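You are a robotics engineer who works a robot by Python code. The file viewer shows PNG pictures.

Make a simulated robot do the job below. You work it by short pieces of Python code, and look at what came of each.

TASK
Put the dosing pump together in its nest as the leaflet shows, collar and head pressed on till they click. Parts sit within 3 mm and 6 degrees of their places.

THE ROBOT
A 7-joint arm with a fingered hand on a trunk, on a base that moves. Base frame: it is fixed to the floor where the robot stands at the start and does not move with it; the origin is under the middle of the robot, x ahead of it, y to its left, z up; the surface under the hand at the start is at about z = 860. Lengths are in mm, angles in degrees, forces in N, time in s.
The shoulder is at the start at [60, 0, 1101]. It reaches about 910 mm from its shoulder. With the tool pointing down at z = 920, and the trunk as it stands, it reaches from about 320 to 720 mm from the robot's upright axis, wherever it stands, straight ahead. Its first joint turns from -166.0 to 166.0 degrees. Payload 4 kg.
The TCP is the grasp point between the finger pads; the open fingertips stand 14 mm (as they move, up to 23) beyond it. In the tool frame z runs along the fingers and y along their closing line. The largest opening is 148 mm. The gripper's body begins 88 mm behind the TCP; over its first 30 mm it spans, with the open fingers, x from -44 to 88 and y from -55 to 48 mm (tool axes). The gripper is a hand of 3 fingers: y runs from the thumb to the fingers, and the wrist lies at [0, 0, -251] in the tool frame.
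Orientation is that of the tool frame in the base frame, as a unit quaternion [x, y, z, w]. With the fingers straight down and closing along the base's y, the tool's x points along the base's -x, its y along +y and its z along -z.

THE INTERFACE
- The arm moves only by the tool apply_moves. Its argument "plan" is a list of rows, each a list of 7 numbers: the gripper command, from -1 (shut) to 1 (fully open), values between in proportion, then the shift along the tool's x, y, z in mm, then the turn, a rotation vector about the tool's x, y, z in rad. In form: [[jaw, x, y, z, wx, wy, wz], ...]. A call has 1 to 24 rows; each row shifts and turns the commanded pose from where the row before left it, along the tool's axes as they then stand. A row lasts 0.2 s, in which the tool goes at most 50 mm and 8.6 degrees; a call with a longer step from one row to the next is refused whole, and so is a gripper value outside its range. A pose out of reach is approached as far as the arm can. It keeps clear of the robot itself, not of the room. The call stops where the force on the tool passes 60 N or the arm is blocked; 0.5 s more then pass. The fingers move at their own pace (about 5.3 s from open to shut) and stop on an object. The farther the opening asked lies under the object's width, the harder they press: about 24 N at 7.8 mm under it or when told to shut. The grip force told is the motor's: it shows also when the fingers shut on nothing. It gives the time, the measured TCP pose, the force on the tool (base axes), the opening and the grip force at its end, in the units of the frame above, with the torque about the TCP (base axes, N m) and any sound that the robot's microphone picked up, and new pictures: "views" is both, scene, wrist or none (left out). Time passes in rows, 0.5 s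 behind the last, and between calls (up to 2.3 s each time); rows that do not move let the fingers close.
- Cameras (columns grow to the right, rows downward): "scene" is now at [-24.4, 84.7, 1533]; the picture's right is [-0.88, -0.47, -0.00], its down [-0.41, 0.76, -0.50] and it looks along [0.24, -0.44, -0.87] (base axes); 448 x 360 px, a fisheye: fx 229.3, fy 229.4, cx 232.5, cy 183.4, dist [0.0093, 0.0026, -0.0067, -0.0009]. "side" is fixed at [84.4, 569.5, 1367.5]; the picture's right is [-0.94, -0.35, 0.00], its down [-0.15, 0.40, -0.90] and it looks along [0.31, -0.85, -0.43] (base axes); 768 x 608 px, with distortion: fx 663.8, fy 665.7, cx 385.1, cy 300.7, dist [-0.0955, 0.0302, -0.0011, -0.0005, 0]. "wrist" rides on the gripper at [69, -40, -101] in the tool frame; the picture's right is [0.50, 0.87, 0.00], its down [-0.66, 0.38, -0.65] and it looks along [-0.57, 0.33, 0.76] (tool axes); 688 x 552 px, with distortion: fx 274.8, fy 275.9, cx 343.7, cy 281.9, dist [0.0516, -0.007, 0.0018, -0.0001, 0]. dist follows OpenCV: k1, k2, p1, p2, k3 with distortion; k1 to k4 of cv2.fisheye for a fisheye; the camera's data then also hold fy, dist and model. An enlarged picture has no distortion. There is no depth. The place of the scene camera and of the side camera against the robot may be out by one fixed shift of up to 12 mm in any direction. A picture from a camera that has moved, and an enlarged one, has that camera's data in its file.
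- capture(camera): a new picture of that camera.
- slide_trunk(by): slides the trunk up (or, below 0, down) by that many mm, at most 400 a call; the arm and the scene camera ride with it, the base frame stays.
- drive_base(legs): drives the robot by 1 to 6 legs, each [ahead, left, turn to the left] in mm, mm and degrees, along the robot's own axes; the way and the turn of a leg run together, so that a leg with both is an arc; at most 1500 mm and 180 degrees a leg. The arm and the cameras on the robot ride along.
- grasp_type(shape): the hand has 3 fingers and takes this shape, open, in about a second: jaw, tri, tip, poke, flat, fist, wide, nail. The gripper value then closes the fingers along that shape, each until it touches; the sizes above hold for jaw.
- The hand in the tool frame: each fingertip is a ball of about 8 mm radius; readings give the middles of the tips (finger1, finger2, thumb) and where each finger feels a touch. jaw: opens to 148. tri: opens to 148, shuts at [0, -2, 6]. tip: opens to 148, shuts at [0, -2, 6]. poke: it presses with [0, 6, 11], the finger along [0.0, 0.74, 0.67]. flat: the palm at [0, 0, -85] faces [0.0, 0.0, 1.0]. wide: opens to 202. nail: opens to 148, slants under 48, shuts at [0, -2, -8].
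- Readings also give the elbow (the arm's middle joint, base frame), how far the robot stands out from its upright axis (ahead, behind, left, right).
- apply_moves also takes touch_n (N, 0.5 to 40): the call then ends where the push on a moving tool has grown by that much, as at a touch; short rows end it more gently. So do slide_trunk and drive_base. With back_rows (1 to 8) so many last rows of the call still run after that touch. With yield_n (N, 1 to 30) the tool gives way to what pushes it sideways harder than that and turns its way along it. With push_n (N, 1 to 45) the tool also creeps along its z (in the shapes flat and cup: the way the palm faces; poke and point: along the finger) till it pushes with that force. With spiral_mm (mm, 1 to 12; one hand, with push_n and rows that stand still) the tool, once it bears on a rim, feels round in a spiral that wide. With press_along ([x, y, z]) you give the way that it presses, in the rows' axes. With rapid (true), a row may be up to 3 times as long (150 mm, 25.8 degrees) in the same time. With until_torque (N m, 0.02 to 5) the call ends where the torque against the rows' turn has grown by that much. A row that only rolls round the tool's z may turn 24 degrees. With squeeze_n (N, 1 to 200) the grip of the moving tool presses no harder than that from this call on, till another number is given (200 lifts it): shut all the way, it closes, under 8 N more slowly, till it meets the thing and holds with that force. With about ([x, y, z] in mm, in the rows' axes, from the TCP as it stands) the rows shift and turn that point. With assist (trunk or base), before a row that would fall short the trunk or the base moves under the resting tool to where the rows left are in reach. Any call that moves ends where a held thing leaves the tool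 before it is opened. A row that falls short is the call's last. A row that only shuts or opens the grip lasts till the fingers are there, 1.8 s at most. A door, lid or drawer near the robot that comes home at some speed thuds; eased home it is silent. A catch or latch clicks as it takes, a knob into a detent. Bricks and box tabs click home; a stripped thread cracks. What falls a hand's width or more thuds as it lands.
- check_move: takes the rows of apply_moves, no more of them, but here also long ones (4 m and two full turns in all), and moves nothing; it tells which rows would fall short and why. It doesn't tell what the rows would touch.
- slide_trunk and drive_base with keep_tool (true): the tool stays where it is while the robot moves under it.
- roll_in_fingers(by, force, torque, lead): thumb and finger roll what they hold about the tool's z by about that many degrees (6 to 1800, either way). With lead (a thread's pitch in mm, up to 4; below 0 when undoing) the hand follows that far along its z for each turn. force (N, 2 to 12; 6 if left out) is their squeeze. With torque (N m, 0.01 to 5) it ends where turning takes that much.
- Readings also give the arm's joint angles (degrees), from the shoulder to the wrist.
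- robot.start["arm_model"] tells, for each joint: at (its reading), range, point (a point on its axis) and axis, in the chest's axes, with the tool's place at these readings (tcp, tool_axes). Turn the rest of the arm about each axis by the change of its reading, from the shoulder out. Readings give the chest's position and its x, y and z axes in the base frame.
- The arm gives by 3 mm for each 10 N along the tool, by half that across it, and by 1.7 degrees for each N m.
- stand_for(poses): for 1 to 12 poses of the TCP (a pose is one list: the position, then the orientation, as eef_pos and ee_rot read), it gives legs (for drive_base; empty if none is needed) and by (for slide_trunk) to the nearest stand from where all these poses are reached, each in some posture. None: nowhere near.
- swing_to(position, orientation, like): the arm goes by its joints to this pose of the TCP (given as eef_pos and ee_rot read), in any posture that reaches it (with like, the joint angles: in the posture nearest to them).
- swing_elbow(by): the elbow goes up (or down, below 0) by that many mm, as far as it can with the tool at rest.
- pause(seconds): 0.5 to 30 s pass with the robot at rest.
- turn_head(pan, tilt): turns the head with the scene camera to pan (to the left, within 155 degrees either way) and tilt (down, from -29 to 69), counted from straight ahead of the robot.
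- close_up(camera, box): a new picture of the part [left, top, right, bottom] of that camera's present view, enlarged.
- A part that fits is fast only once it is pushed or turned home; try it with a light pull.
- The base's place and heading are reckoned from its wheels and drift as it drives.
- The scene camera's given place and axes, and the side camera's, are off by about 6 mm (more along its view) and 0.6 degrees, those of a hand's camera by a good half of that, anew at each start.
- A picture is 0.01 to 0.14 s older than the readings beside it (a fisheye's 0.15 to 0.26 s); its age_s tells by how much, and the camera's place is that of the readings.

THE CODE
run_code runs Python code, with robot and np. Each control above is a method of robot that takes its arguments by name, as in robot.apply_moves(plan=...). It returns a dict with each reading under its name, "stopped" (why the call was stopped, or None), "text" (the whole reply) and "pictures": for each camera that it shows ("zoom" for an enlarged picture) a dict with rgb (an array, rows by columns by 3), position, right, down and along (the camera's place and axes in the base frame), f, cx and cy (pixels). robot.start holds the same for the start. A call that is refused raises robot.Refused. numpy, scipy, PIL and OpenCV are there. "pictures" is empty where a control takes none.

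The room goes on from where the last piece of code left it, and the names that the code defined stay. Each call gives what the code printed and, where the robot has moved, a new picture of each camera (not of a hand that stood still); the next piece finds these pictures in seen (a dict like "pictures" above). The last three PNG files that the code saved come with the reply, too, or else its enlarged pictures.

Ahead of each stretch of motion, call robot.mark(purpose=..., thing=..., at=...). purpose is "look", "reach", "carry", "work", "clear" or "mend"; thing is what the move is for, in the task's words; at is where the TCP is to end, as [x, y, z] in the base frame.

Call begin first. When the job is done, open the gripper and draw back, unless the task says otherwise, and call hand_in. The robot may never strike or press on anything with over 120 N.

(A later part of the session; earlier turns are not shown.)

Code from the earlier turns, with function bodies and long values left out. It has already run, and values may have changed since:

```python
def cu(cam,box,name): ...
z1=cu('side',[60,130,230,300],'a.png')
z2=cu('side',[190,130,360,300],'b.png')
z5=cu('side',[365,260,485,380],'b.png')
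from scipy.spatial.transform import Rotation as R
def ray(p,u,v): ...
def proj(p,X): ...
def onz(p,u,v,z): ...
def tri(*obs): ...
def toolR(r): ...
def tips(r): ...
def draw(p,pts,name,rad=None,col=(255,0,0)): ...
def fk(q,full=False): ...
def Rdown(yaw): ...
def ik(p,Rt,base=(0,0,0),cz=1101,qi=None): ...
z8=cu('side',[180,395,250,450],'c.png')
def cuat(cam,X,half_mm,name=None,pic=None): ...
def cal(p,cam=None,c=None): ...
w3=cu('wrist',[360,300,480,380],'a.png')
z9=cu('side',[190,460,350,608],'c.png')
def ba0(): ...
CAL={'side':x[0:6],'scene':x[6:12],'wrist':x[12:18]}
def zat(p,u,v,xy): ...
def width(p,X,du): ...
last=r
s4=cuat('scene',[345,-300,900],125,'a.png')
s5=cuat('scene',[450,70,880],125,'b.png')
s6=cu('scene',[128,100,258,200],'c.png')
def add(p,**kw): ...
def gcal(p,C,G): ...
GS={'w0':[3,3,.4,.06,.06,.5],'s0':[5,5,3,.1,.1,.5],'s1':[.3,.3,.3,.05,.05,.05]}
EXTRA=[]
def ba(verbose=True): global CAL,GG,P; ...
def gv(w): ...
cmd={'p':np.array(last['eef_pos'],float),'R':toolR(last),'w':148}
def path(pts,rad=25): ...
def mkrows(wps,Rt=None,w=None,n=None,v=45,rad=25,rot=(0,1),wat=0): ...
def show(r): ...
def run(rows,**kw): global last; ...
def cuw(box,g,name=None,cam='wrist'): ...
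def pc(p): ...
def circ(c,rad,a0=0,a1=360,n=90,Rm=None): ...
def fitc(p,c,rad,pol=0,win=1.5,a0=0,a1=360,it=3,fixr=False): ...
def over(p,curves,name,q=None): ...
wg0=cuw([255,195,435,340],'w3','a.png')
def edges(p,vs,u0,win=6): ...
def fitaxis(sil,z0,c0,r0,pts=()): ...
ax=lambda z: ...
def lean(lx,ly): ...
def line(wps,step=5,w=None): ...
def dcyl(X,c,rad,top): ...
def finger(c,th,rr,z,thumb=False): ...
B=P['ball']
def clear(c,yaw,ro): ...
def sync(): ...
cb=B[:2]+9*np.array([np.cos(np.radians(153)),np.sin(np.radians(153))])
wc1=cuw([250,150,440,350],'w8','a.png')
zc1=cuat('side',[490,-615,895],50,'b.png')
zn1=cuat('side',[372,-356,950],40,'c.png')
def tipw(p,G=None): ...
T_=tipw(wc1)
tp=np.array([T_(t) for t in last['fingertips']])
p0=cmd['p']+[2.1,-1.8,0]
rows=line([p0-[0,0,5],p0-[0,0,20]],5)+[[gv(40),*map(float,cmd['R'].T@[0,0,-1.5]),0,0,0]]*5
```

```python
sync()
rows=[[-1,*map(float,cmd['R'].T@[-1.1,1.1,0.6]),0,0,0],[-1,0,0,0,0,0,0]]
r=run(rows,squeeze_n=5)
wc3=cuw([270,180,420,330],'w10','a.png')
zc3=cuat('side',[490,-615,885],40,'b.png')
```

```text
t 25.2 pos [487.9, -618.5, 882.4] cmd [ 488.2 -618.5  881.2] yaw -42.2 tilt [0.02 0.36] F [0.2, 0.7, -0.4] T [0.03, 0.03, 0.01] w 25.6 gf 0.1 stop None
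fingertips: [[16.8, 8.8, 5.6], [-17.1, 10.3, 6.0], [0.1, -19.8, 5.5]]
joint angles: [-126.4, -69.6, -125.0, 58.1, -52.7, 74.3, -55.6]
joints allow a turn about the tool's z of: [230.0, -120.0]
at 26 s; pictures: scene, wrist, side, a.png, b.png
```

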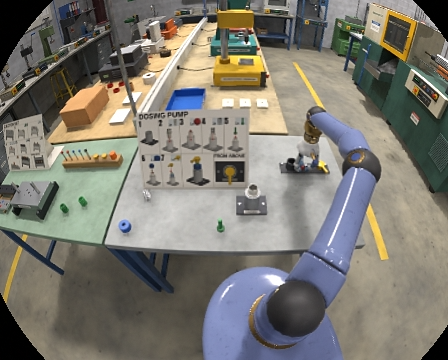

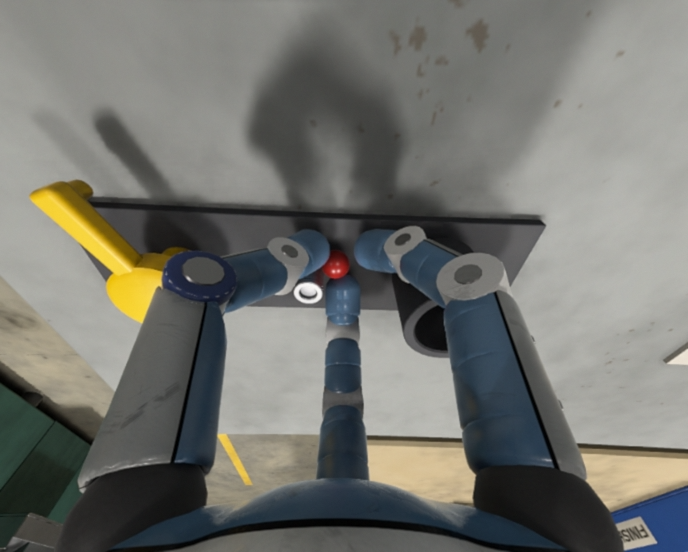

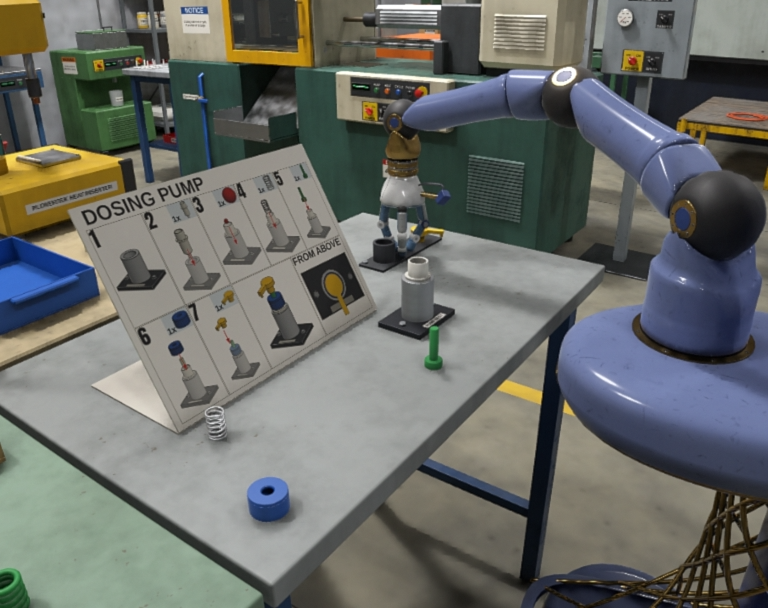

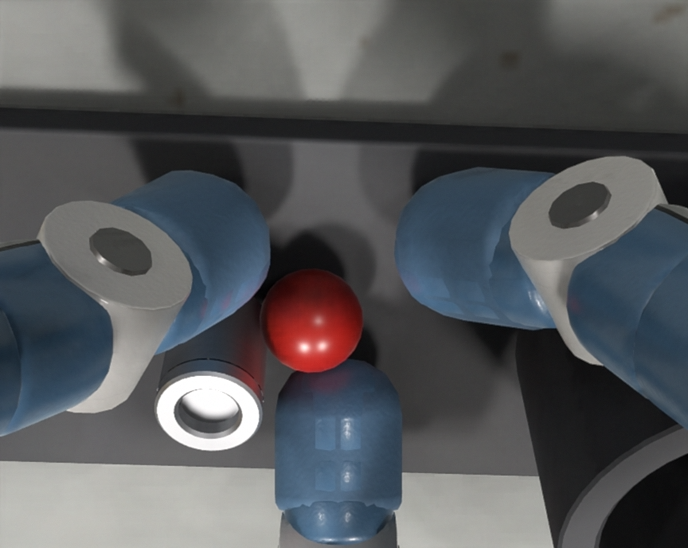

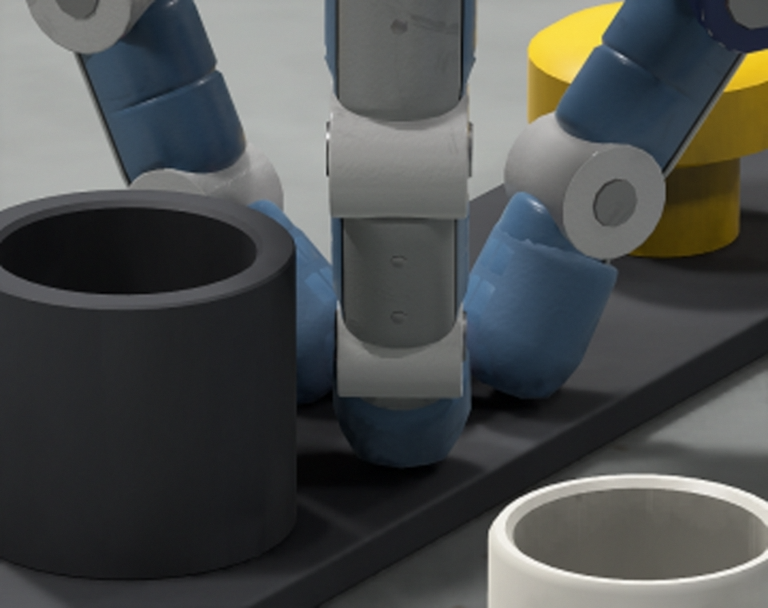

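```python
rows=[[-1,0,0,0.9,0,0,0]]+[[-1,0,0,0,0,0,0]]*3
r=run(rows,squeeze_n=5)
wc4=cuw([270,180,420,330],'w11','a.png')
```

```text
t 26.5 pos [488.0, -618.8, 882.0] cmd [ 488.2 -618.5  880.3] yaw -42.2 tilt [0.08 0.21] F [-0.2, -0.9, 1.4] T [0.02, -0.03, 0.0] w 10.9 gf 3.6 stop None
mean force: [-0.01, 0.07, 1.27]
fingertips: [[7.1, 4.3, 5.7], [-10.6, 6.8, 6.6], [-0.1, -14.4, 6.8]]
touch: [[0.8, 0.8, 6.8], [-8.5, 2.6, 6.9], [-2.1, -10.4, 6.7]]
joint angles: [-126.5, -69.7, -125.0, 58.0, -52.7, 74.3, -55.6]
joints allow a turn about the tool's z of: [230.0, -120.0]
at 27 s; pictures: scene, wrist, side, a.png
```

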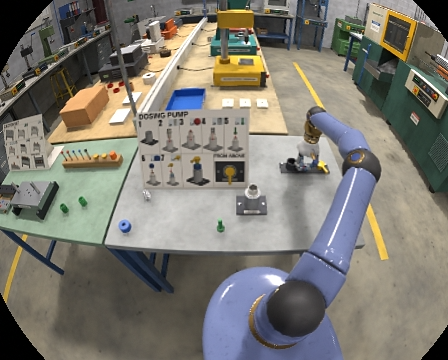

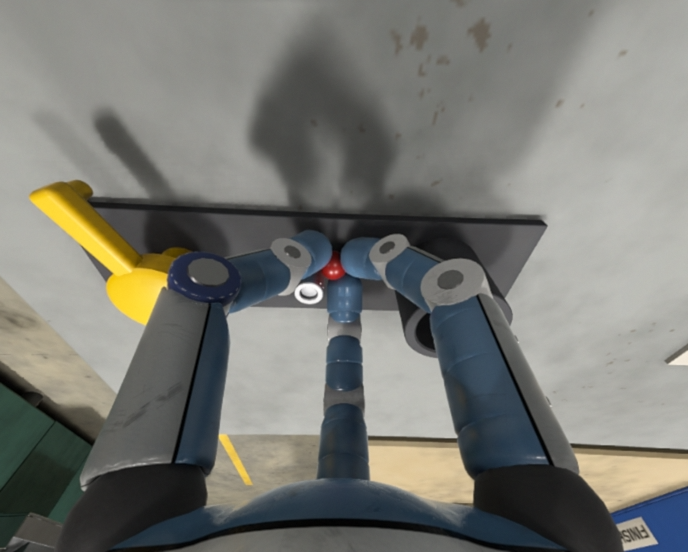

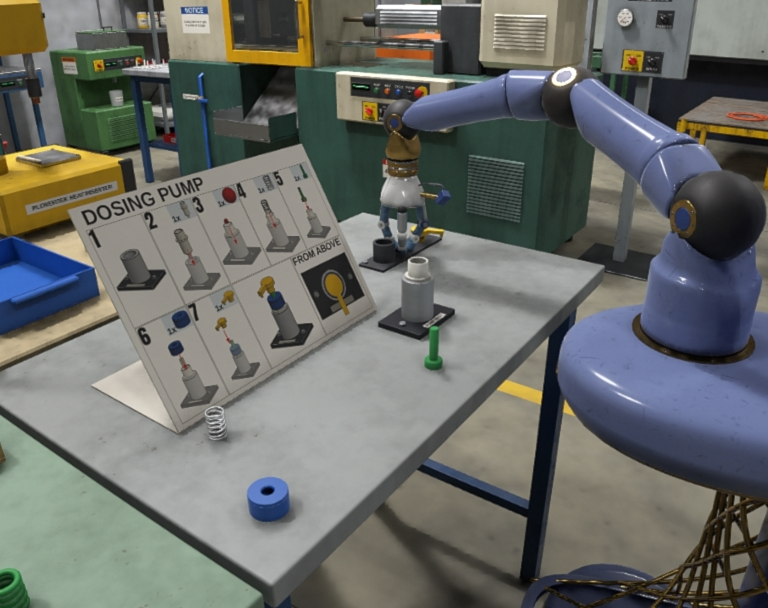

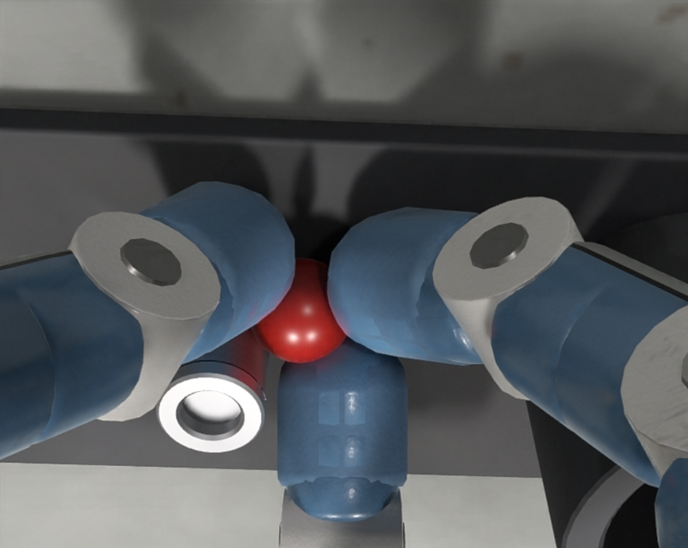

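```python
sync()
robot.mark(purpose='carry',thing='ball',at=[371,-349,983])
r=run(mkrows([cmd['p']+[-1.5,0,30]],n=5))
wc5=cuw([270,180,420,330],'w12','a.png')
zc5=cuat('side',[488,-618,905],40,'b.png')
sc5=cuat('scene',[488,-618,905],50,'c.png')
```

```text
t 27.9 pos [485.9, -618.1, 911.1] cmd [ 486.5 -618.8  912. ] yaw -42.2 tilt [0.08 0.21] F [-1.3, -0.2, 0.8] T [0.01, -0.02, -0.01] w 10.4 gf 4.0 stop None
fingertips: [[7.1, 4.3, 5.7], [-11.5, 8.0, 5.6], [-0.1, -14.4, 6.8]]
touch: [[2.3, 1.0, 7.2], [-7.6, 2.9, 7.1], [-2.0, -9.2, 7.0]]
joint angles: [-125.9, -67.2, -123.6, 57.9, -51.8, 76.9, -55.9]
joints allow a turn about the tool's z of: [230.0, -120.0]
at 28 s; pictures: scene, wrist, side, a.png, b.png, c.png
```

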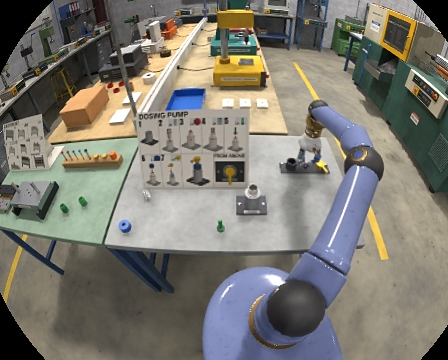

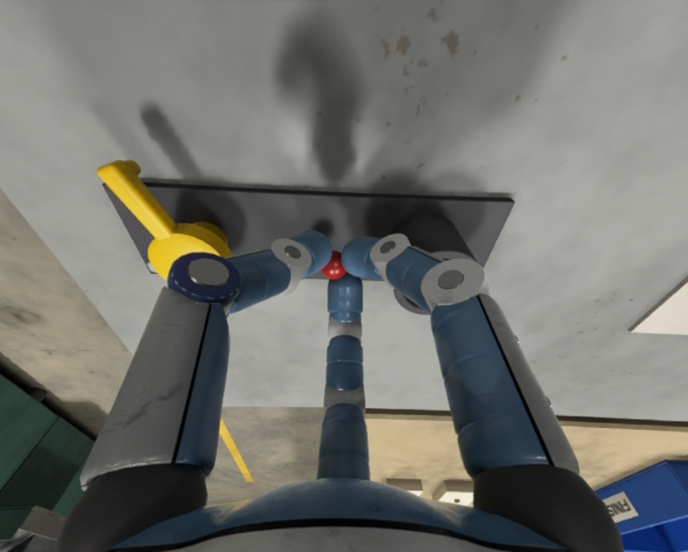

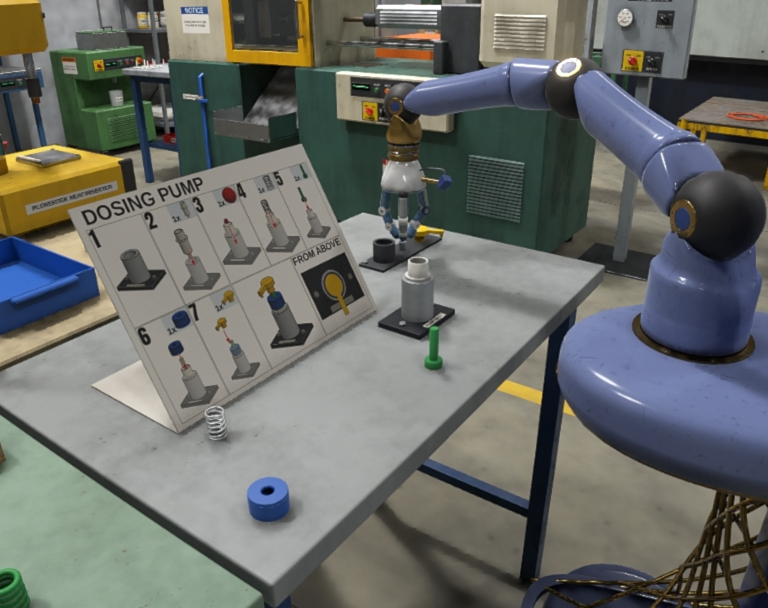

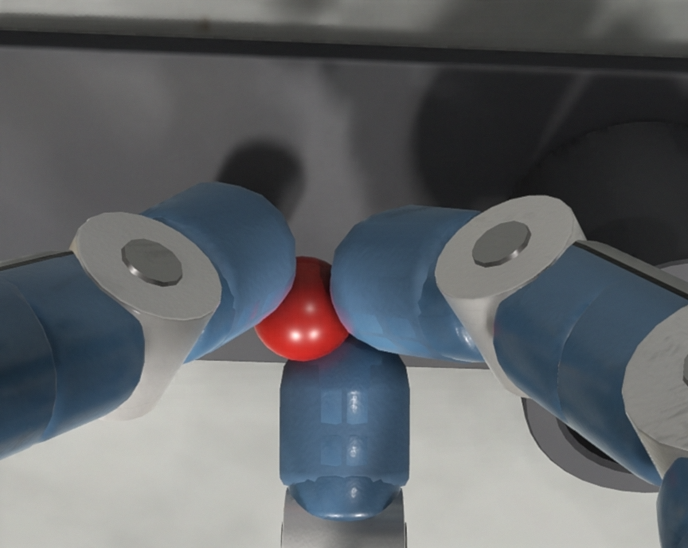

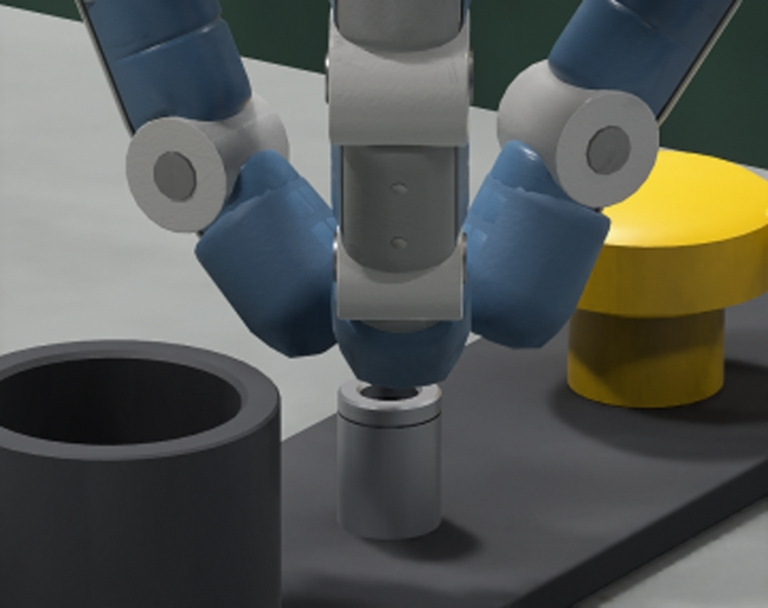

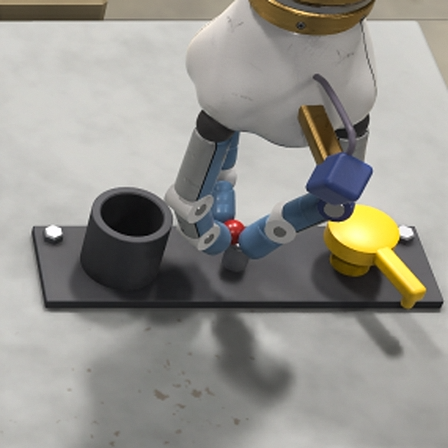

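```python
fb=fitc(zn1,zat(pc(zn1),380,177,P['nest']),15.3,win=.8,a0=180,a1=400);print(fb)
BT=zat(pc(zn1),379.5,176.5,P['nest']);print(BT)
sync()
rows=mkrows([[cmd['p'][0]-10,cmd['p'][1],975],[371.1,-350.1,1012],[371.1,-350.1,988]],rad=[40,18],v=38)
print(len(rows),robot.check_move(plan=rows)['text'])
r=run(rows)
wd1=cuw([265,150,425,330],'w13','a.png')
zd1=cuat('side',[372,-355,970],40,'b.png')
sd1=cuat('scene',[372,-355,970],50,'c.png');sd1['g']='s1'
```

```text
(array([ 372.54, -355.34,  967.94]), np.float64(15.407216029189478), 0.054331650278250265, array([379.2 , 175.64]))
[ 372.43 -354.92  968.01]
13 every row is in reach
fingertips at the last pose, as now bent (base frame): [[368.0, -344.0, 984.0], [384.0, -353.0, 983.0], [361.0, -362.0, 983.0]]
t 30.9 pos [371.1, -349.8, 990.1] cmd [ 371.1 -350.1  988. ] yaw -42.2 tilt [-0.02  0.26] F [0.2, 0.0, 0.6] T [0.02, 0.0, 0.05] w 9.1 gf 3.3 stop None
fingertips: [[7.2, 4.0, 6.3], [-11.5, 8.0, 5.6], [-0.1, -14.4, 6.8]]
touch: [[2.1, 0.9, 7.1], [-8.3, 3.1, 8.1], [-1.9, -8.8, 7.9]]
joint angles: [-119.8, -36.2, -108.7, 111.1, -39.0, 62.1, -20.4]
joints allow a turn about the tool's z of: [210.0, -170.0]
at 31 s; pictures: scene, wrist, side, a.png, b.png, c.png
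```

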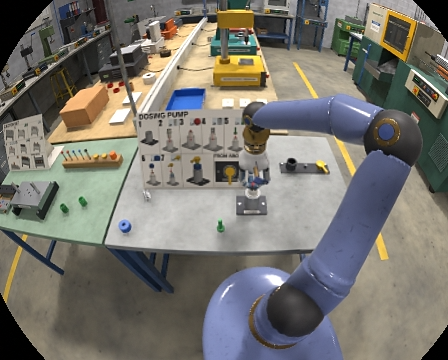

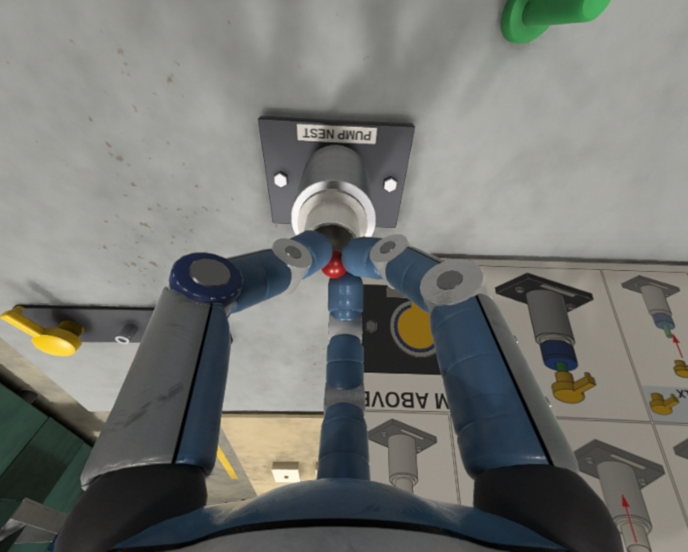

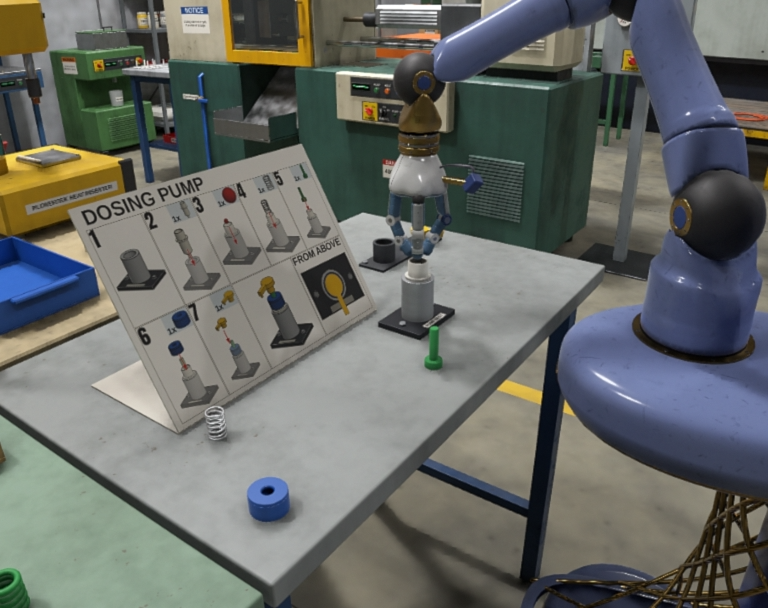

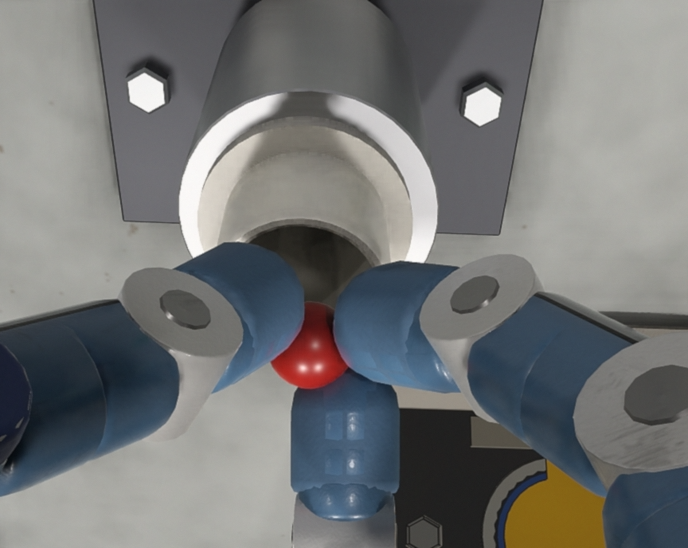

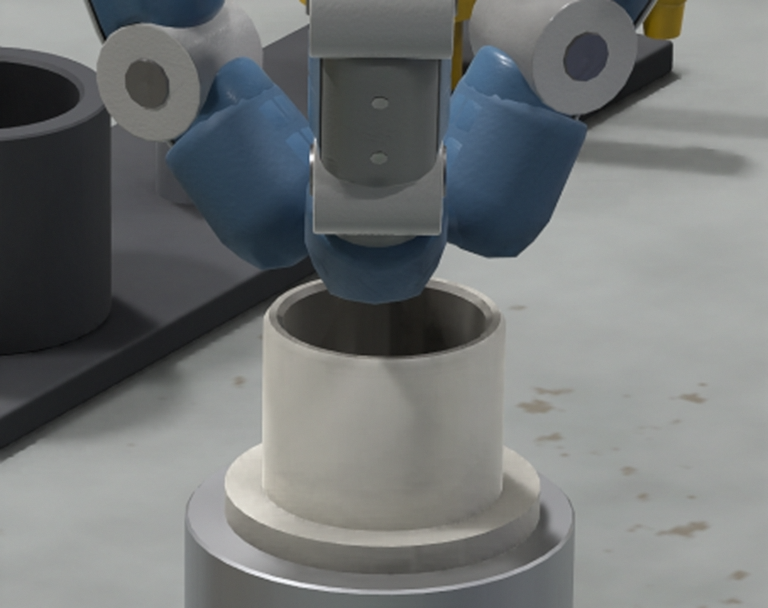

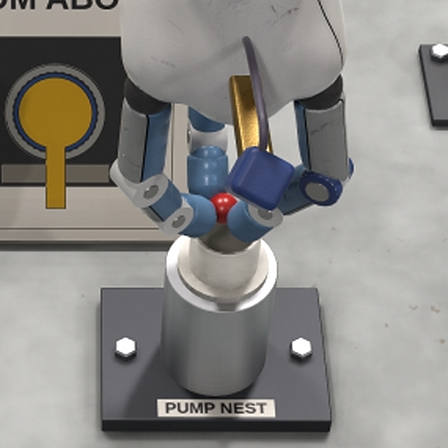

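```python
sync()
r=run(mkrows([cmd['p']+[0,-0.4,-6.3]],n=2))
robot.mark(purpose='clear',thing='ball',at=[371,-350,1000])
r=run([[gv(40),0,0,0,0,0,0]])
wd2=cuw([265,150,425,330],'w14','a.png')
add(wd1,boltL=(483,106),boltR=(147,92.5),c3=(499,235))
print('leaf foot',onz(pc(s5),305,92,860),onz(pc(s5),440,94,860),onz(pc(s4),275,95,860))
print('leaf top',tri((pc(s6),34,103),(pc(z1),105,288)),tri((pc(s6),419,102),(pc(z2),481,53)))
print('spring',P['spring'],onz(pc(z8),415,437,860.7),width(z8,P['spring'],220))
print('piston',P['piston'],width(z5,P['piston'],47),width(z5,P['piston']-[0,0,55],92),'collar',P['collar'],width(z9,P['collar'],167))
sync()
rows=mkrows([[371,-350,1015],[480,0,960],[512,23,918]],Rdown(-15),rad=[25,40])
print(len(rows),robot.check_move(plan=rows)['text'])
```

```text
t 31.8 pos [370.4, -351.0, 982.7] cmd [ 371.1 -350.2  983.8] yaw -42.2 tilt [0.02 0.36] F [-0.2, -0.8, 0.1] T [-0.02, 0.01, 0.03] w 9.1 gf 3.8 stop None
fingertips: [[7.2, 4.0, 6.3], [-11.5, 8.0, 5.6], [-0.1, -14.4, 6.8]]
touch: [[2.0, 0.6, 6.7], [-8.2, 2.4, 8.0], [-1.4, -9.6, 7.7]]
joint angles: [-120.1, -36.7, -109.3, 111.6, -39.8, 61.3, -20.0]
joints allow a turn about the tool's z of: [210.0, -170.0]
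t 33.1 pos [370.6, -351.2, 982.5] cmd [ 371.1 -350.2  983.8] yaw -42.2 tilt [0.02 0.36] F [0.7, 0.1, 0.1] T [-0.02, -0.01, 0.02] w 37.6 gf 0.0 stop None
mean force: [0.06, 0.02, 0.08]
fingertips: [[23.3, 14.1, 5.4], [-23.0, 14.5, 6.0], [-0.1, -27.9, 6.3]]
joint angles: [-120.1, -36.8, -109.4, 111.6, -39.8, 61.3, -20.0]
joints allow a turn about the tool's z of: [210.0, -170.0]
leaf foot [561.22  40.4  860.  ] [534.22 -52.62 860.  ] [ 451.55 -367.35  860.  ]
leaf top (array([ 703.05,    2.02, 1126.69]), array([0.58, 0.58])) (array([ 592.25, -405.18, 1126.72]), array([0.32, 0.32]))
spring [511.86  23.34 896.2 ] [512.87  22.25 860.7 ] 24.99510920228025
piston [ 306.94 -225.82  923.76] 13.123909215519882 26.341423962515268 collar [389.26 112.76 885.06] 44.74917793337742
14 would fall short: row 9, 10, 11, 12, 13, 14 (row 9: joint 1 at its end (1 is at the shoulder); short by 4.0 mm and 0.0 degrees; another posture of the arm reaches the last pose; with assist the robot looks for a place from which the rows are in reach)
fingertips at the last pose, as now bent (base frame): [[492.0, 42.0, 911.0], [537.0, 30.0, 911.0], [504.0, -5.0, 911.0]]
at 33 s; pictures: scene, wrist, side, a.png
```

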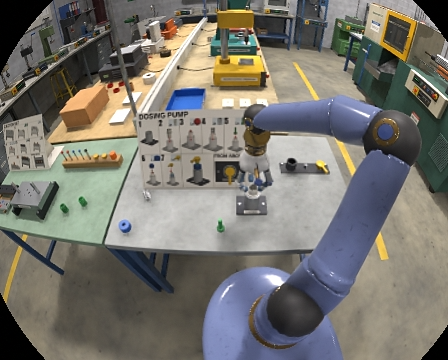

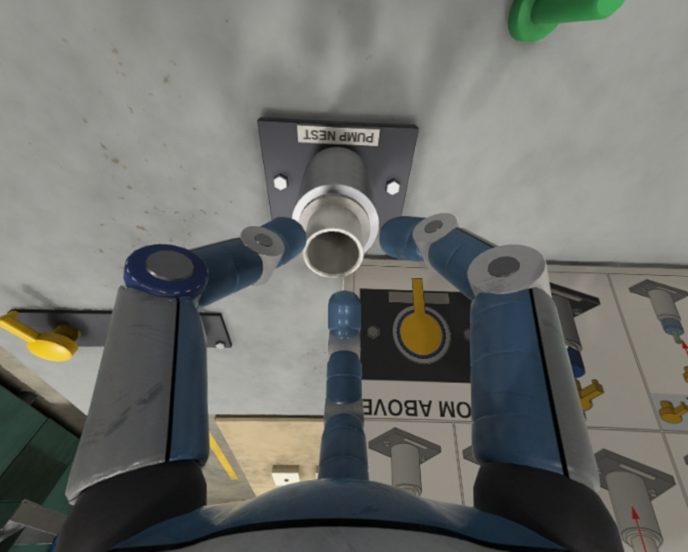

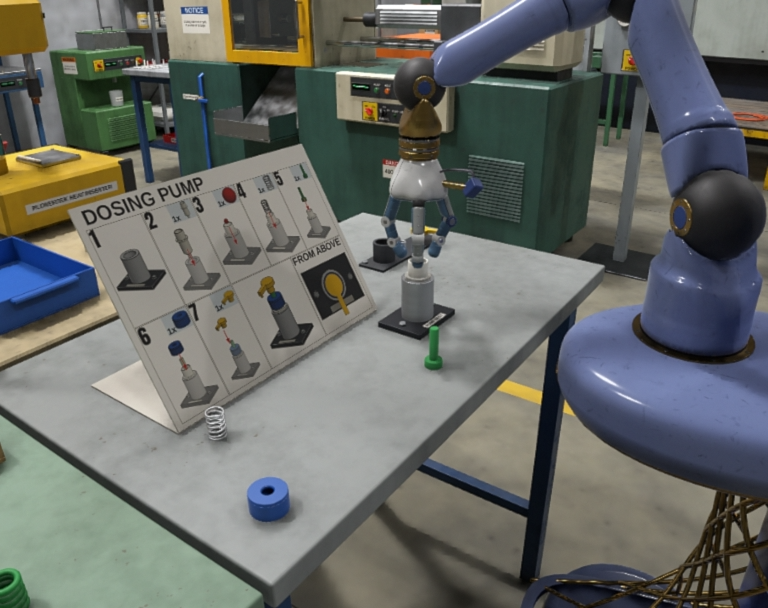

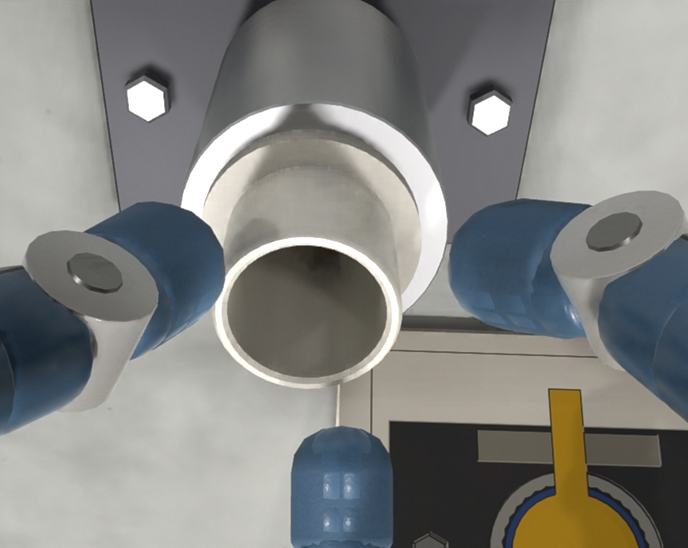

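```python
add(wd2,boltL=(490,115),boltR=(146,101))
def base_now():
    c=last['chest position'];a=last['chest axes'];return (c[0],c[1],np.degrees(np.arctan2(a[0][1],a[0][0]))),c[2]
BS,CZ=base_now();Rb=R.from_euler('z',BS[2],degrees=True).as_matrix()
def fkw(q):
    p,Rt,pts=fk(q,True);o=np.array([BS[0],BS[1],CZ]);return Rb@p+o,Rb@Rt,pts@Rb.T+o
qn=np.array(last['joint angles']);print(fkw(qn)[0],last['eef_pos'],BS,CZ)
LA,LB,LC=np.array([561.2,40.4,860]),np.array([451.5,-367.4,860]),np.array([703,2,1126.7])
def dleaf(X):
    e1=LB-LA;e2=LC-LA;X=np.atleast_2d(X)-LA
    a=np.clip(X@e1/(e1@e1),0,1);b=np.clip(X@e2/(e2@e2),0,1);return np.linalg.norm(X-np.outer(a,e1)-np.outer(b,e2),axis=1)
def handpts(rr=28):
    o=[]
    for th in (30,150,-90):
        for rho,z in ((rr,6),(rr+16,-11),(rr+28,-43)): o.append([rho*np.cos(np.radians(th)),rho*np.sin(np.radians(th)),z,10])
    o+=[[0,0,-110,52],[0,0,-180,40],[0,0,-251,50],[75,-43,-108,25]]
    return np.array(o)
def hclear(p,Rt,rr=28):
    Hh=handpts(rr);return (dleaf(p+Hh[:,:3]@Rt.T)-Hh[:,3]).min()
for yaw in (-45,-30,-15,0,15): print(yaw,hclear(np.array([512,23,892]),Rdown(yaw)))
q1,e=ik([360,-340,1030],toolR(last),BS,CZ,qn);print(q1,e)
for tgt in ([495,25,960],):
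  for qi in ([-40,50,-10,70,10,60,-60],[-60,55,-40,70,30,60,-60],[-70,60,-60,70,45,70,-60]):
    q2,e=ik(tgt,Rdown(-15),BS,CZ,qi);print('q2',q2,e)
    for t in np.linspace(0,1,11):
        p,Rt,pts=fkw(q1+(q2-q1)*t);print('  ',p.round(),Rt[:,2],round(hclear(p,Rt)),'elbow',pts[3].round())
```

```text
[ 370.7  -351.33  982.49] [370.6, -351.2, 982.5] (-97.1, -304.2, np.float64(-0.3609586355002137)) 1101.4
-45 9.862867047924883
-30 11.185889070355369
-15 15.04518177582423
0 21.2180342939228
15 27.917017586984954
[-115.29  -32.11 -102.27  110.34  -34.18   66.22  -22.02] 0.00043666395965449205
q2 [-37.12  57.82 -12.76  46.46  11.08  76.61 -47.73] 0.003060376493269773
   [ 360. -340. 1030.] [ 0.    0.01 -1.  ] 122 elbow [  74. -458. 1383.]
   [ 389. -337. 1117.] [ 0.17 -0.04 -0.98] 147 elbow [  37. -422. 1410.]
   [ 404. -315. 1193.] [ 0.31 -0.09 -0.95] 180 elbow [  12. -376. 1429.]
   [ 413. -274. 1249.] [ 0.41 -0.14 -0.9 ] 212 elbow [  -1. -325. 1438.]
   [ 423. -219. 1277.] [ 0.47 -0.18 -0.86] 235 elbow [   0. -271. 1436.]
   [ 436. -158. 1274.] [ 0.49 -0.21 -0.85] 236 elbow [  16. -221. 1425.]
   [ 453. -100. 1242.] [ 0.46 -0.22 -0.86] 215 elbow [  44. -178. 1405.]
   [ 470.  -50. 1185.] [ 0.4  -0.2  -0.89] 183 elbow [  81. -145. 1376.]
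   [ 485.  -14. 1113.] [ 0.3  -0.17 -0.94] 143 elbow [ 124. -126. 1340.]
   [ 493.   11. 1034.] [ 0.16 -0.1  -0.98] 102 elbow [ 169. -121. 1298.]
   [495.  25. 960.] [ 0.  0. -1.] 63 elbow [ 211. -129. 1251.]
q2 [-46.01  61.44 -37.63  46.46  32.99  79.92 -56.07] 0.0033692801628478716
   [ 360. -340. 1030.] [ 0.    0.01 -1.  ] 122 elbow [  74. -458. 1383.]
   [ 384. -340. 1111.] [ 0.14 -0.02 -0.99] 146 elbow [  39. -420. 1411.]
   [ 397. -321. 1182.] [ 0.26 -0.06 -0.96] 178 elbow [  14. -374. 1429.]
   [ 407. -284. 1237.] [ 0.35 -0.1  -0.93] 207 elbow [   1. -321. 1438.]
   [ 416. -233. 1268.] [ 0.41 -0.13 -0.9 ] 229 elbow [   0. -267. 1436.]
   [ 430. -174. 1272.] [ 0.43 -0.15 -0.89] 234 elbow [  13. -215. 1424.]
   [ 447. -115. 1247.] [ 0.42 -0.16 -0.89] 218 elbow [  38. -168. 1402.]
   [ 467.  -62. 1197.] [ 0.37 -0.15 -0.92] 188 elbow [  72. -132. 1372.]
   [ 483.  -21. 1127.] [ 0.28 -0.12 -0.95] 149 elbow [ 112. -107. 1333.]
   [ 494.    8. 1045.] [ 0.15 -0.08 -0.99] 105 elbow [ 154.  -96. 1288.]
   [495.  25. 960.] [ 0.  0. -1.] 63 elbow [ 195.  -99. 1237.]
q2 [-50.87  65.99 -54.85  46.45  48.65  84.21 -61.06] 0.003155254015305568
   [ 360. -340. 1030.] [ 0.    0.01 -1.  ] 122 elbow [  74. -458. 1383.]
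   [ 379. -342. 1107.] [ 0.12 -0.01 -0.99] 146 elbow [  39. -419. 1411.]
   [ 391. -326. 1176.] [ 0.22 -0.04 -0.97] 178 elbow [  14. -370. 1430.]
   [ 400. -292. 1230.] [ 0.31 -0.07 -0.95] 206 elbow [   1. -316. 1438.]
   [ 410. -243. 1264.] [ 0.37 -0.09 -0.92] 229 elbow [  -0. -259. 1435.]
   [ 424. -184. 1272.] [ 0.4  -0.11 -0.91] 235 elbow [  12. -205. 1421.]
   [ 442. -124. 1252.] [ 0.39 -0.12 -0.91] 222 elbow [  35. -157. 1398.]
   [ 463.  -68. 1206.] [ 0.35 -0.11 -0.93] 193 elbow [  68. -118. 1364.]
   [ 482.  -24. 1137.] [ 0.27 -0.1  -0.96] 154 elbow [ 106.  -92. 1322.]
   [ 494.    7. 1052.] [ 0.15 -0.06 -0.99] 108 elbow [ 148.  -79. 1274.]
   [495.  25. 960.] [ 0.  0. -1.] 63 elbow [ 187.  -80. 1219.]
at 33 s; pictures: none, as the robot has not moved
```

```python
def dev(q1,q2):
    Ps=np.array([fkw(q1+(q2-q1)*t)[0] for t in np.linspace(0,1,21)]);a,b=Ps[0],Ps[-1]
    d1=np.linalg.norm(Ps-(a+np.outer(np.linspace(0,1,21),b-a)),axis=1).max()
    cl=min(hclear(*fkw(q1+(q2-q1)*t)[:2]) for t in np.linspace(0,1,21))
    return d1,np.linalg.norm(np.diff(Ps,axis=0),axis=1).sum(),cl,Ps[:,2].min(),Ps[:,2].max()
for A in ([340,-340,1030],[300,-330,1040],[270,-320,1030],[250,-320,1020],[300,-330,1090]):
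    q1,e=ik(A,toolR(last),BS,CZ,qn)
    for Bp in ([300,-130,1030],[340,-80,1030],[380,-50,1020],[420,-20,1000]):
        q2,e=ik(Bp,Rdown(-20),BS,CZ,[-65,30,-45,90,25,70,-60])
        d=dev(q1,q2);L=d[1]+np.linalg.norm(np.array(A)-cmd['p'])+np.linalg.norm(np.array(Bp)-[512,23,918])
        print(A,Bp,q2.round(),np.round(d),round(L))
```

```text
[340, -340, 1030] [300, -130, 1030] [-72.  13. -50. 114.  12.  58. -54.] [  71.  268.  139. 1030. 1101.] 610
[340, -340, 1030] [340, -80, 1030] [-69.  25. -49. 102.  21.  63. -57.] [ 101.  347.  139. 1030. 1130.] 634
[340, -340, 1030] [380, -50, 1020] [-64.  34. -46.  90.  26.  67. -58.] [ 133.  419.  139. 1020. 1156.] 659
[340, -340, 1030] [420, -20, 1000] [-58.  43. -43.  78.  29.  70. -57.] [ 170.  507.  134. 1000. 1183.] 696
[300, -330, 1040] [300, -130, 1030] [-72.  13. -50. 114.  12.  58. -54.] [  53.  233.  180. 1030. 1087.] 611
[300, -330, 1040] [340, -80, 1030] [-69.  25. -49. 102.  21.  63. -57.] [  79.  310.  180. 1030. 1112.] 633
[300, -330, 1040] [380, -50, 1020] [-64.  34. -46.  90.  26.  67. -58.] [ 106.  378.  170. 1020. 1134.] 653
[300, -330, 1040] [420, -20, 1000] [-58.  43. -43.  78.  29.  70. -57.] [ 139.  459.  134. 1000. 1156.] 683
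[270, -320, 1030] [300, -130, 1030] [-72.  13. -50. 114.  12.  58. -54.] [  47.  220.  203. 1030. 1076.] 620
[270, -320, 1030] [340, -80, 1030] [-69.  25. -49. 102.  21.  63. -57.] [  72.  297.  202. 1030. 1098.] 643
[270, -320, 1030] [380, -50, 1020] [-64.  34. -46.  90.  26.  67. -58.] [  98.  366.  170. 1020. 1118.] 663
[270, -320, 1030] [420, -20, 1000] [-58.  43. -43.  78.  29.  70. -57.] [ 130.  446.  134. 1000. 1140.] 692
[250, -320, 1020] [300, -130, 1030] [-72.  13. -50. 114.  12.  58. -54.] [  46.  221.  215. 1020. 1068.] 636
[250, -320, 1020] [340, -80, 1030] [-69.  25. -49. 102.  21.  63. -57.] [  71.  301.  202. 1020. 1090.] 660
[250, -320, 1020] [380, -50, 1020] [-64.  34. -46.  90.  26.  67. -58.] [  97.  369.  170. 1020. 1110.] 682
[250, -320, 1020] [420, -20, 1000] [-58.  43. -43.  78.  29.  70. -57.] [ 128.  449.  134. 1000. 1130.] 710
[300, -330, 1090] [300, -130, 1030] [-72.  13. -50. 114.  12.  58. -54.] [  49.  237.  204. 1030. 1113.] 651
[300, -330, 1090] [340, -80, 1030] [-69.  25. -49. 102.  21.  63. -57.] [  72.  306.  202. 1030. 1134.] 666
[300, -330, 1090] [380, -50, 1020] [-64.  34. -46.  90.  26.  67. -58.] [  97.  370.  170. 1020. 1154.] 682
[300, -330, 1090] [420, -20, 1000] [-58.  43. -43.  78.  29.  70. -57.] [ 128.  447.  134. 1000. 1175.] 708
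at 33 s; pictures: none, as the robot has not moved
```

```python
sync()
robot.mark(purpose='reach',thing='spring',at=[512,23,893])
r=run(mkrows([[370.6,-351,1012],[320,-332,1035]],rad=20,n=4))
q1=np.array(last['joint angles'])
Bp=[355,-70,1025]
q2,e=ik(Bp,Rdown(-15),BS,CZ,[-48,25,-20,100,10,62,-50]);print(q2,e,dev(q1,q2))
assert dev(q1,q2)[0]<140
r=robot.swing_to(position=Bp,orientation=[float(x) for x in R.from_matrix(Rdown(-15)).as_quat()],like=[float(x) for x in q2]);last=r;sync();show(r)
rows=mkrows([[505,20,950],[512,23,921]],Rdown(-5),rad=25)
ck=robot.check_move(plan=rows)['text'];print(len(rows),ck)
if ck.startswith('every'):
    r=run(rows)
    we1=cuw([265,150,425,330],'w15','a.png')
    ze1=cuat('side',[512,23,895],45,'b.png')
    se1=cuat('scene',[512,23,895],60,'c.png');se1['g']='s1'
```

```text
t 34.4 pos [320.9, -331.8, 1035.3] cmd [ 320. -332. 1035.] yaw -42.1 tilt [0.15 0.07] F [-0.3, 0.4, -0.5] T [0.03, 0.03, 0.01] w 37.9 gf 0.0 stop None
fingertips: [[23.3, 14.1, 5.4], [-24.0, 13.6, 5.9], [-0.1, -27.9, 6.3]]
joint angles: [-105.2, -27.0, -93.7, 117.8, -30.2, 63.6, -22.8]
joints allow a turn about the tool's z of: [220.0, -180.0]
[-47.51  22.51 -20.69  97.82   8.87  61.27 -51.38] 4.552193247863156e-05 (np.float64(109.77819462638823), np.float64(361.39523895774147), np.float64(159.53411956437512), np.float64(1024.999974149088), np.float64(1137.9131747697515))
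t 36.7 pos [355.2, -69.9, 1025.9] cmd [ 355.2  -69.9 1025.9] yaw -15.1 tilt [-0.02 -0.11] F [-0.8, -0.4, -0.2] T [-0.02, -0.02, -0.01] w 37.8 gf 0.1 stop None
fingertips: [[23.3, 14.1, 5.4], [-24.0, 13.6, 5.9], [-0.1, -27.9, 6.3]]
joint angles: [-45.8, 22.4, -18.5, 97.6, 7.9, 61.2, -50.5]
8 every row is in reach
fingertips at the last pose, as now bent (base frame): [[489.0, 39.0, 914.0], [537.0, 35.0, 914.0], [509.0, -5.0, 914.0]]
t 38.8 pos [510.2, 22.7, 919.8] cmd [512.  23. 921.] yaw -4.7 tilt [0.   0.11] F [0.1, -1.4, 0.2] T [0.0, 0.03, 0.01] w 37.8 gf 0.0 stop None
fingertips: [[23.3, 14.1, 5.4], [-24.0, 13.6, 5.9], [-0.1, -27.9, 6.3]]
joint angles: [-35.3, 63.2, -11.5, 42.7, 10.8, 74.7, -58.4]
joints allow a turn about the tool's z of: [240.0, -120.0]
at 39 s; pictures: scene, wrist, side, a.png, b.png, c.png
```

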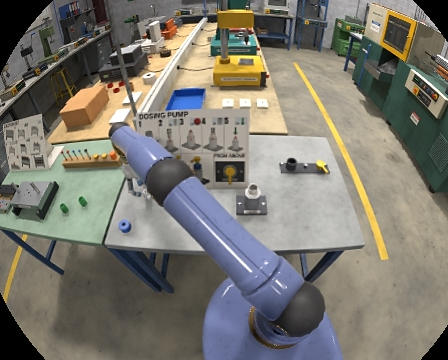

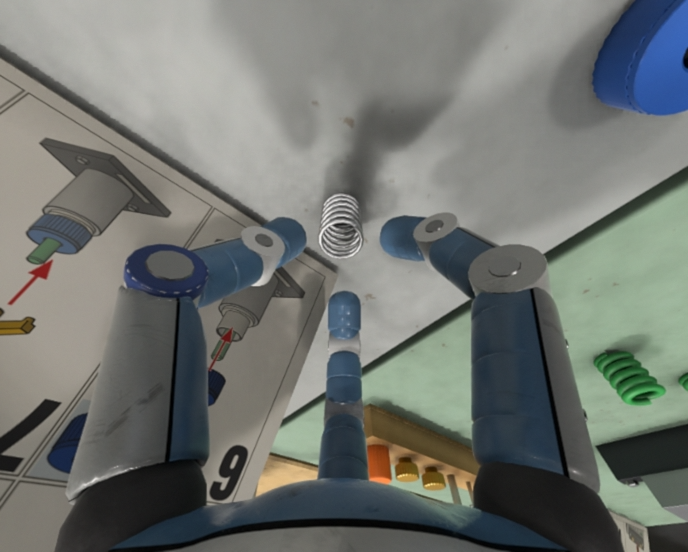

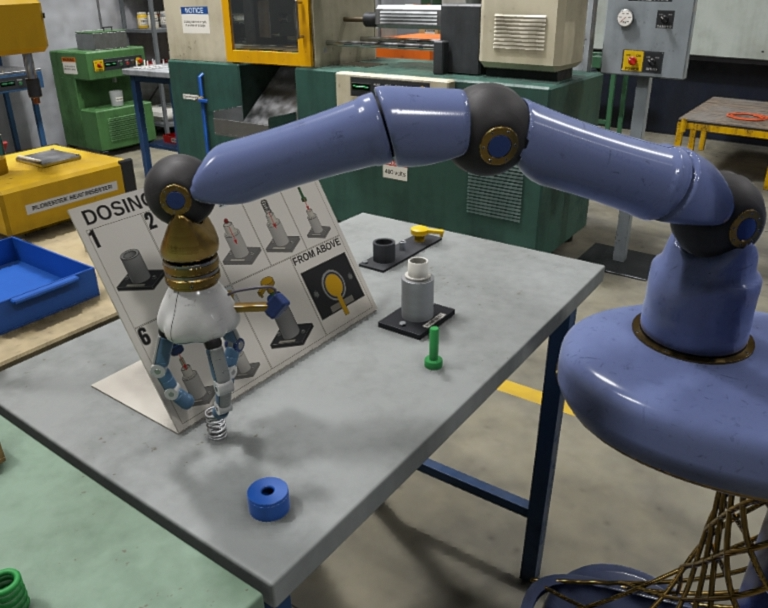

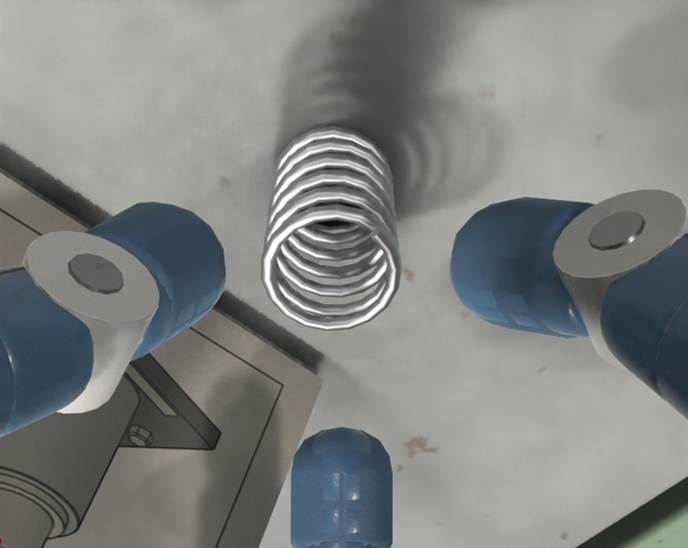

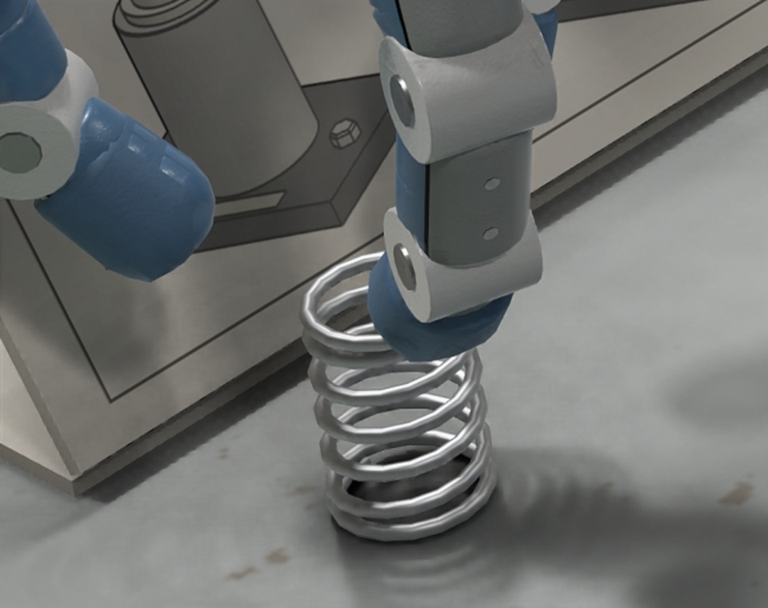

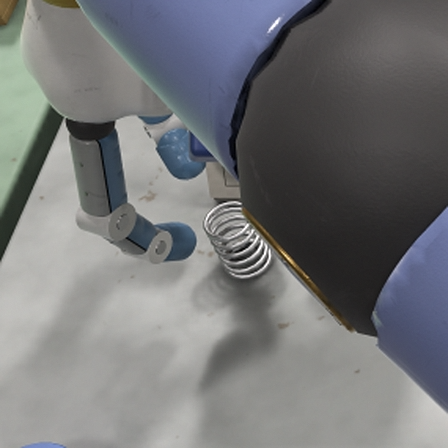

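```python
add(we1,spring=(331.5,271),lf=(321,377))
add(ze1,lf=(75,483));add(w3,lf=(104,392))
# the free second finger lies in the camera's middle plane
EXTRA.append(lambda C,G,X:np.array([(proj(cal(p,c=C['wrist']),np.array(p['r']['eef_pos'])+toolR(p['r'])@np.array(t))[0,0]-u)/1.5 for p,t,u in ((wc1,[-24.25,14,6],339.5),(we1,[-23.8,13.75,6],341.5),(wg0,[-25.5,14.72,6],341))]))
ba(False);print(CAL['wrist'])
T_=tipw(we1);print('tcp',T_([0,0,0]),'spring',P['spring'],P['lf'],P['collar'])
tp=np.array([T_(t) for t in last['fingertips']])
draw(pc(ze1),tp,'b.png',8)
c=P['spring']
over(we1,[circ(c,11.5,n=30),circ([c[0],c[1],861.5],12.5,n=30)],'a.png')
```

```text
resid c1 wrist w0 [-0.16  3.14]
  resid c2 wrist w0 [-3.15  1.27]
  resid c3 side None [-0.06 -2.52]
  resid c3 wrist w13 [ 2.05 -0.42]
  resid tcL scene s1 [2.31 0.28]
  resid held1 scene s1 [-2.07 -0.01]
rms 0.7133456976215934
[ 0.48  0.61 -0.47  0.43 -0.2   0.19]
tcp [510.83  22.95 920.34] spring [510.33  21.09 895.98] [556.22  39.06 864.23] [387.72 110.29 884.99]
at 39 s; pictures: b.png, a.png
```

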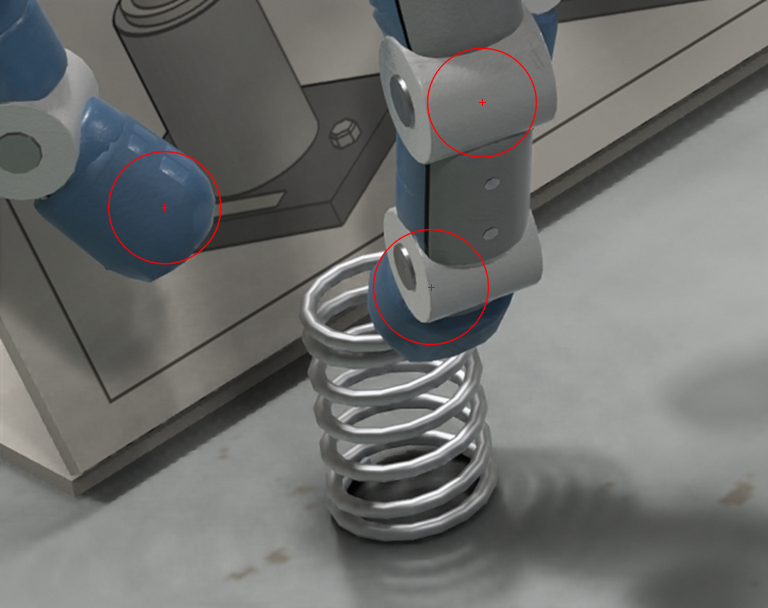

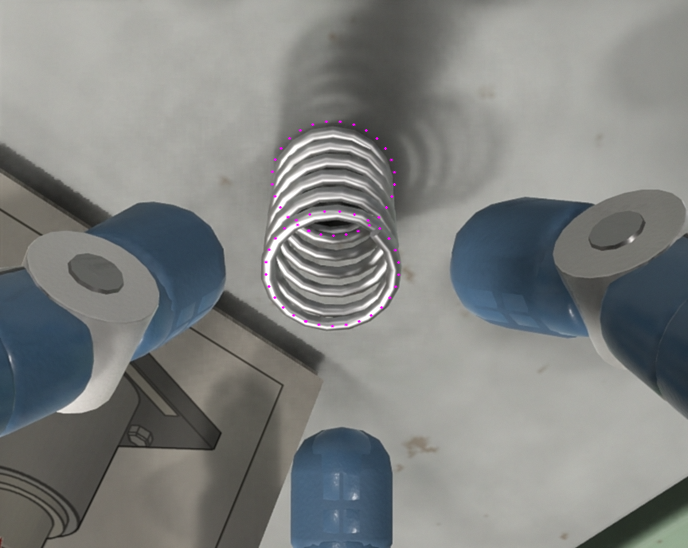

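```python
sync();p0=cmd['p']+[-0.4,-1.8,0]
robot.mark(purpose='reach',thing='spring',at=[p0[0],p0[1],892])
r=run(mkrows([p0-[0,0,8],p0-[0,0,27.5]],n=4,rad=4)+[[-1,0,0,0,0,0,0]],squeeze_n=5)
we2=cuw([275,190,415,330],'w16','a.png')
ze2=cuat('side',[511,22,885],40,'b.png')
```

```text
t 41.0 pos [510.7, 21.3, 893.4] cmd [509.8  20.9 892.3] yaw -4.7 tilt [0.12 0.11] F [0.2, 1.2, 0.4] T [-0.01, 0.01, -0.02] w 17.8 gf 5.1 stop None
fingertips: [[15.3, 9.2, 6.1], [-14.6, 7.9, 5.9], [-0.2, -18.0, 5.9]]
touch: [[9.7, 5.7, 6.7], [-10.1, 5.0, 5.6], [0.3, -12.2, 6.0]]
joint angles: [-35.2, 64.7, -11.2, 44.7, 10.8, 71.1, -58.7]
joints allow a turn about the tool's z of: [240.0, -120.0]
at 41 s; pictures: scene, wrist, side, a.png, b.png
```

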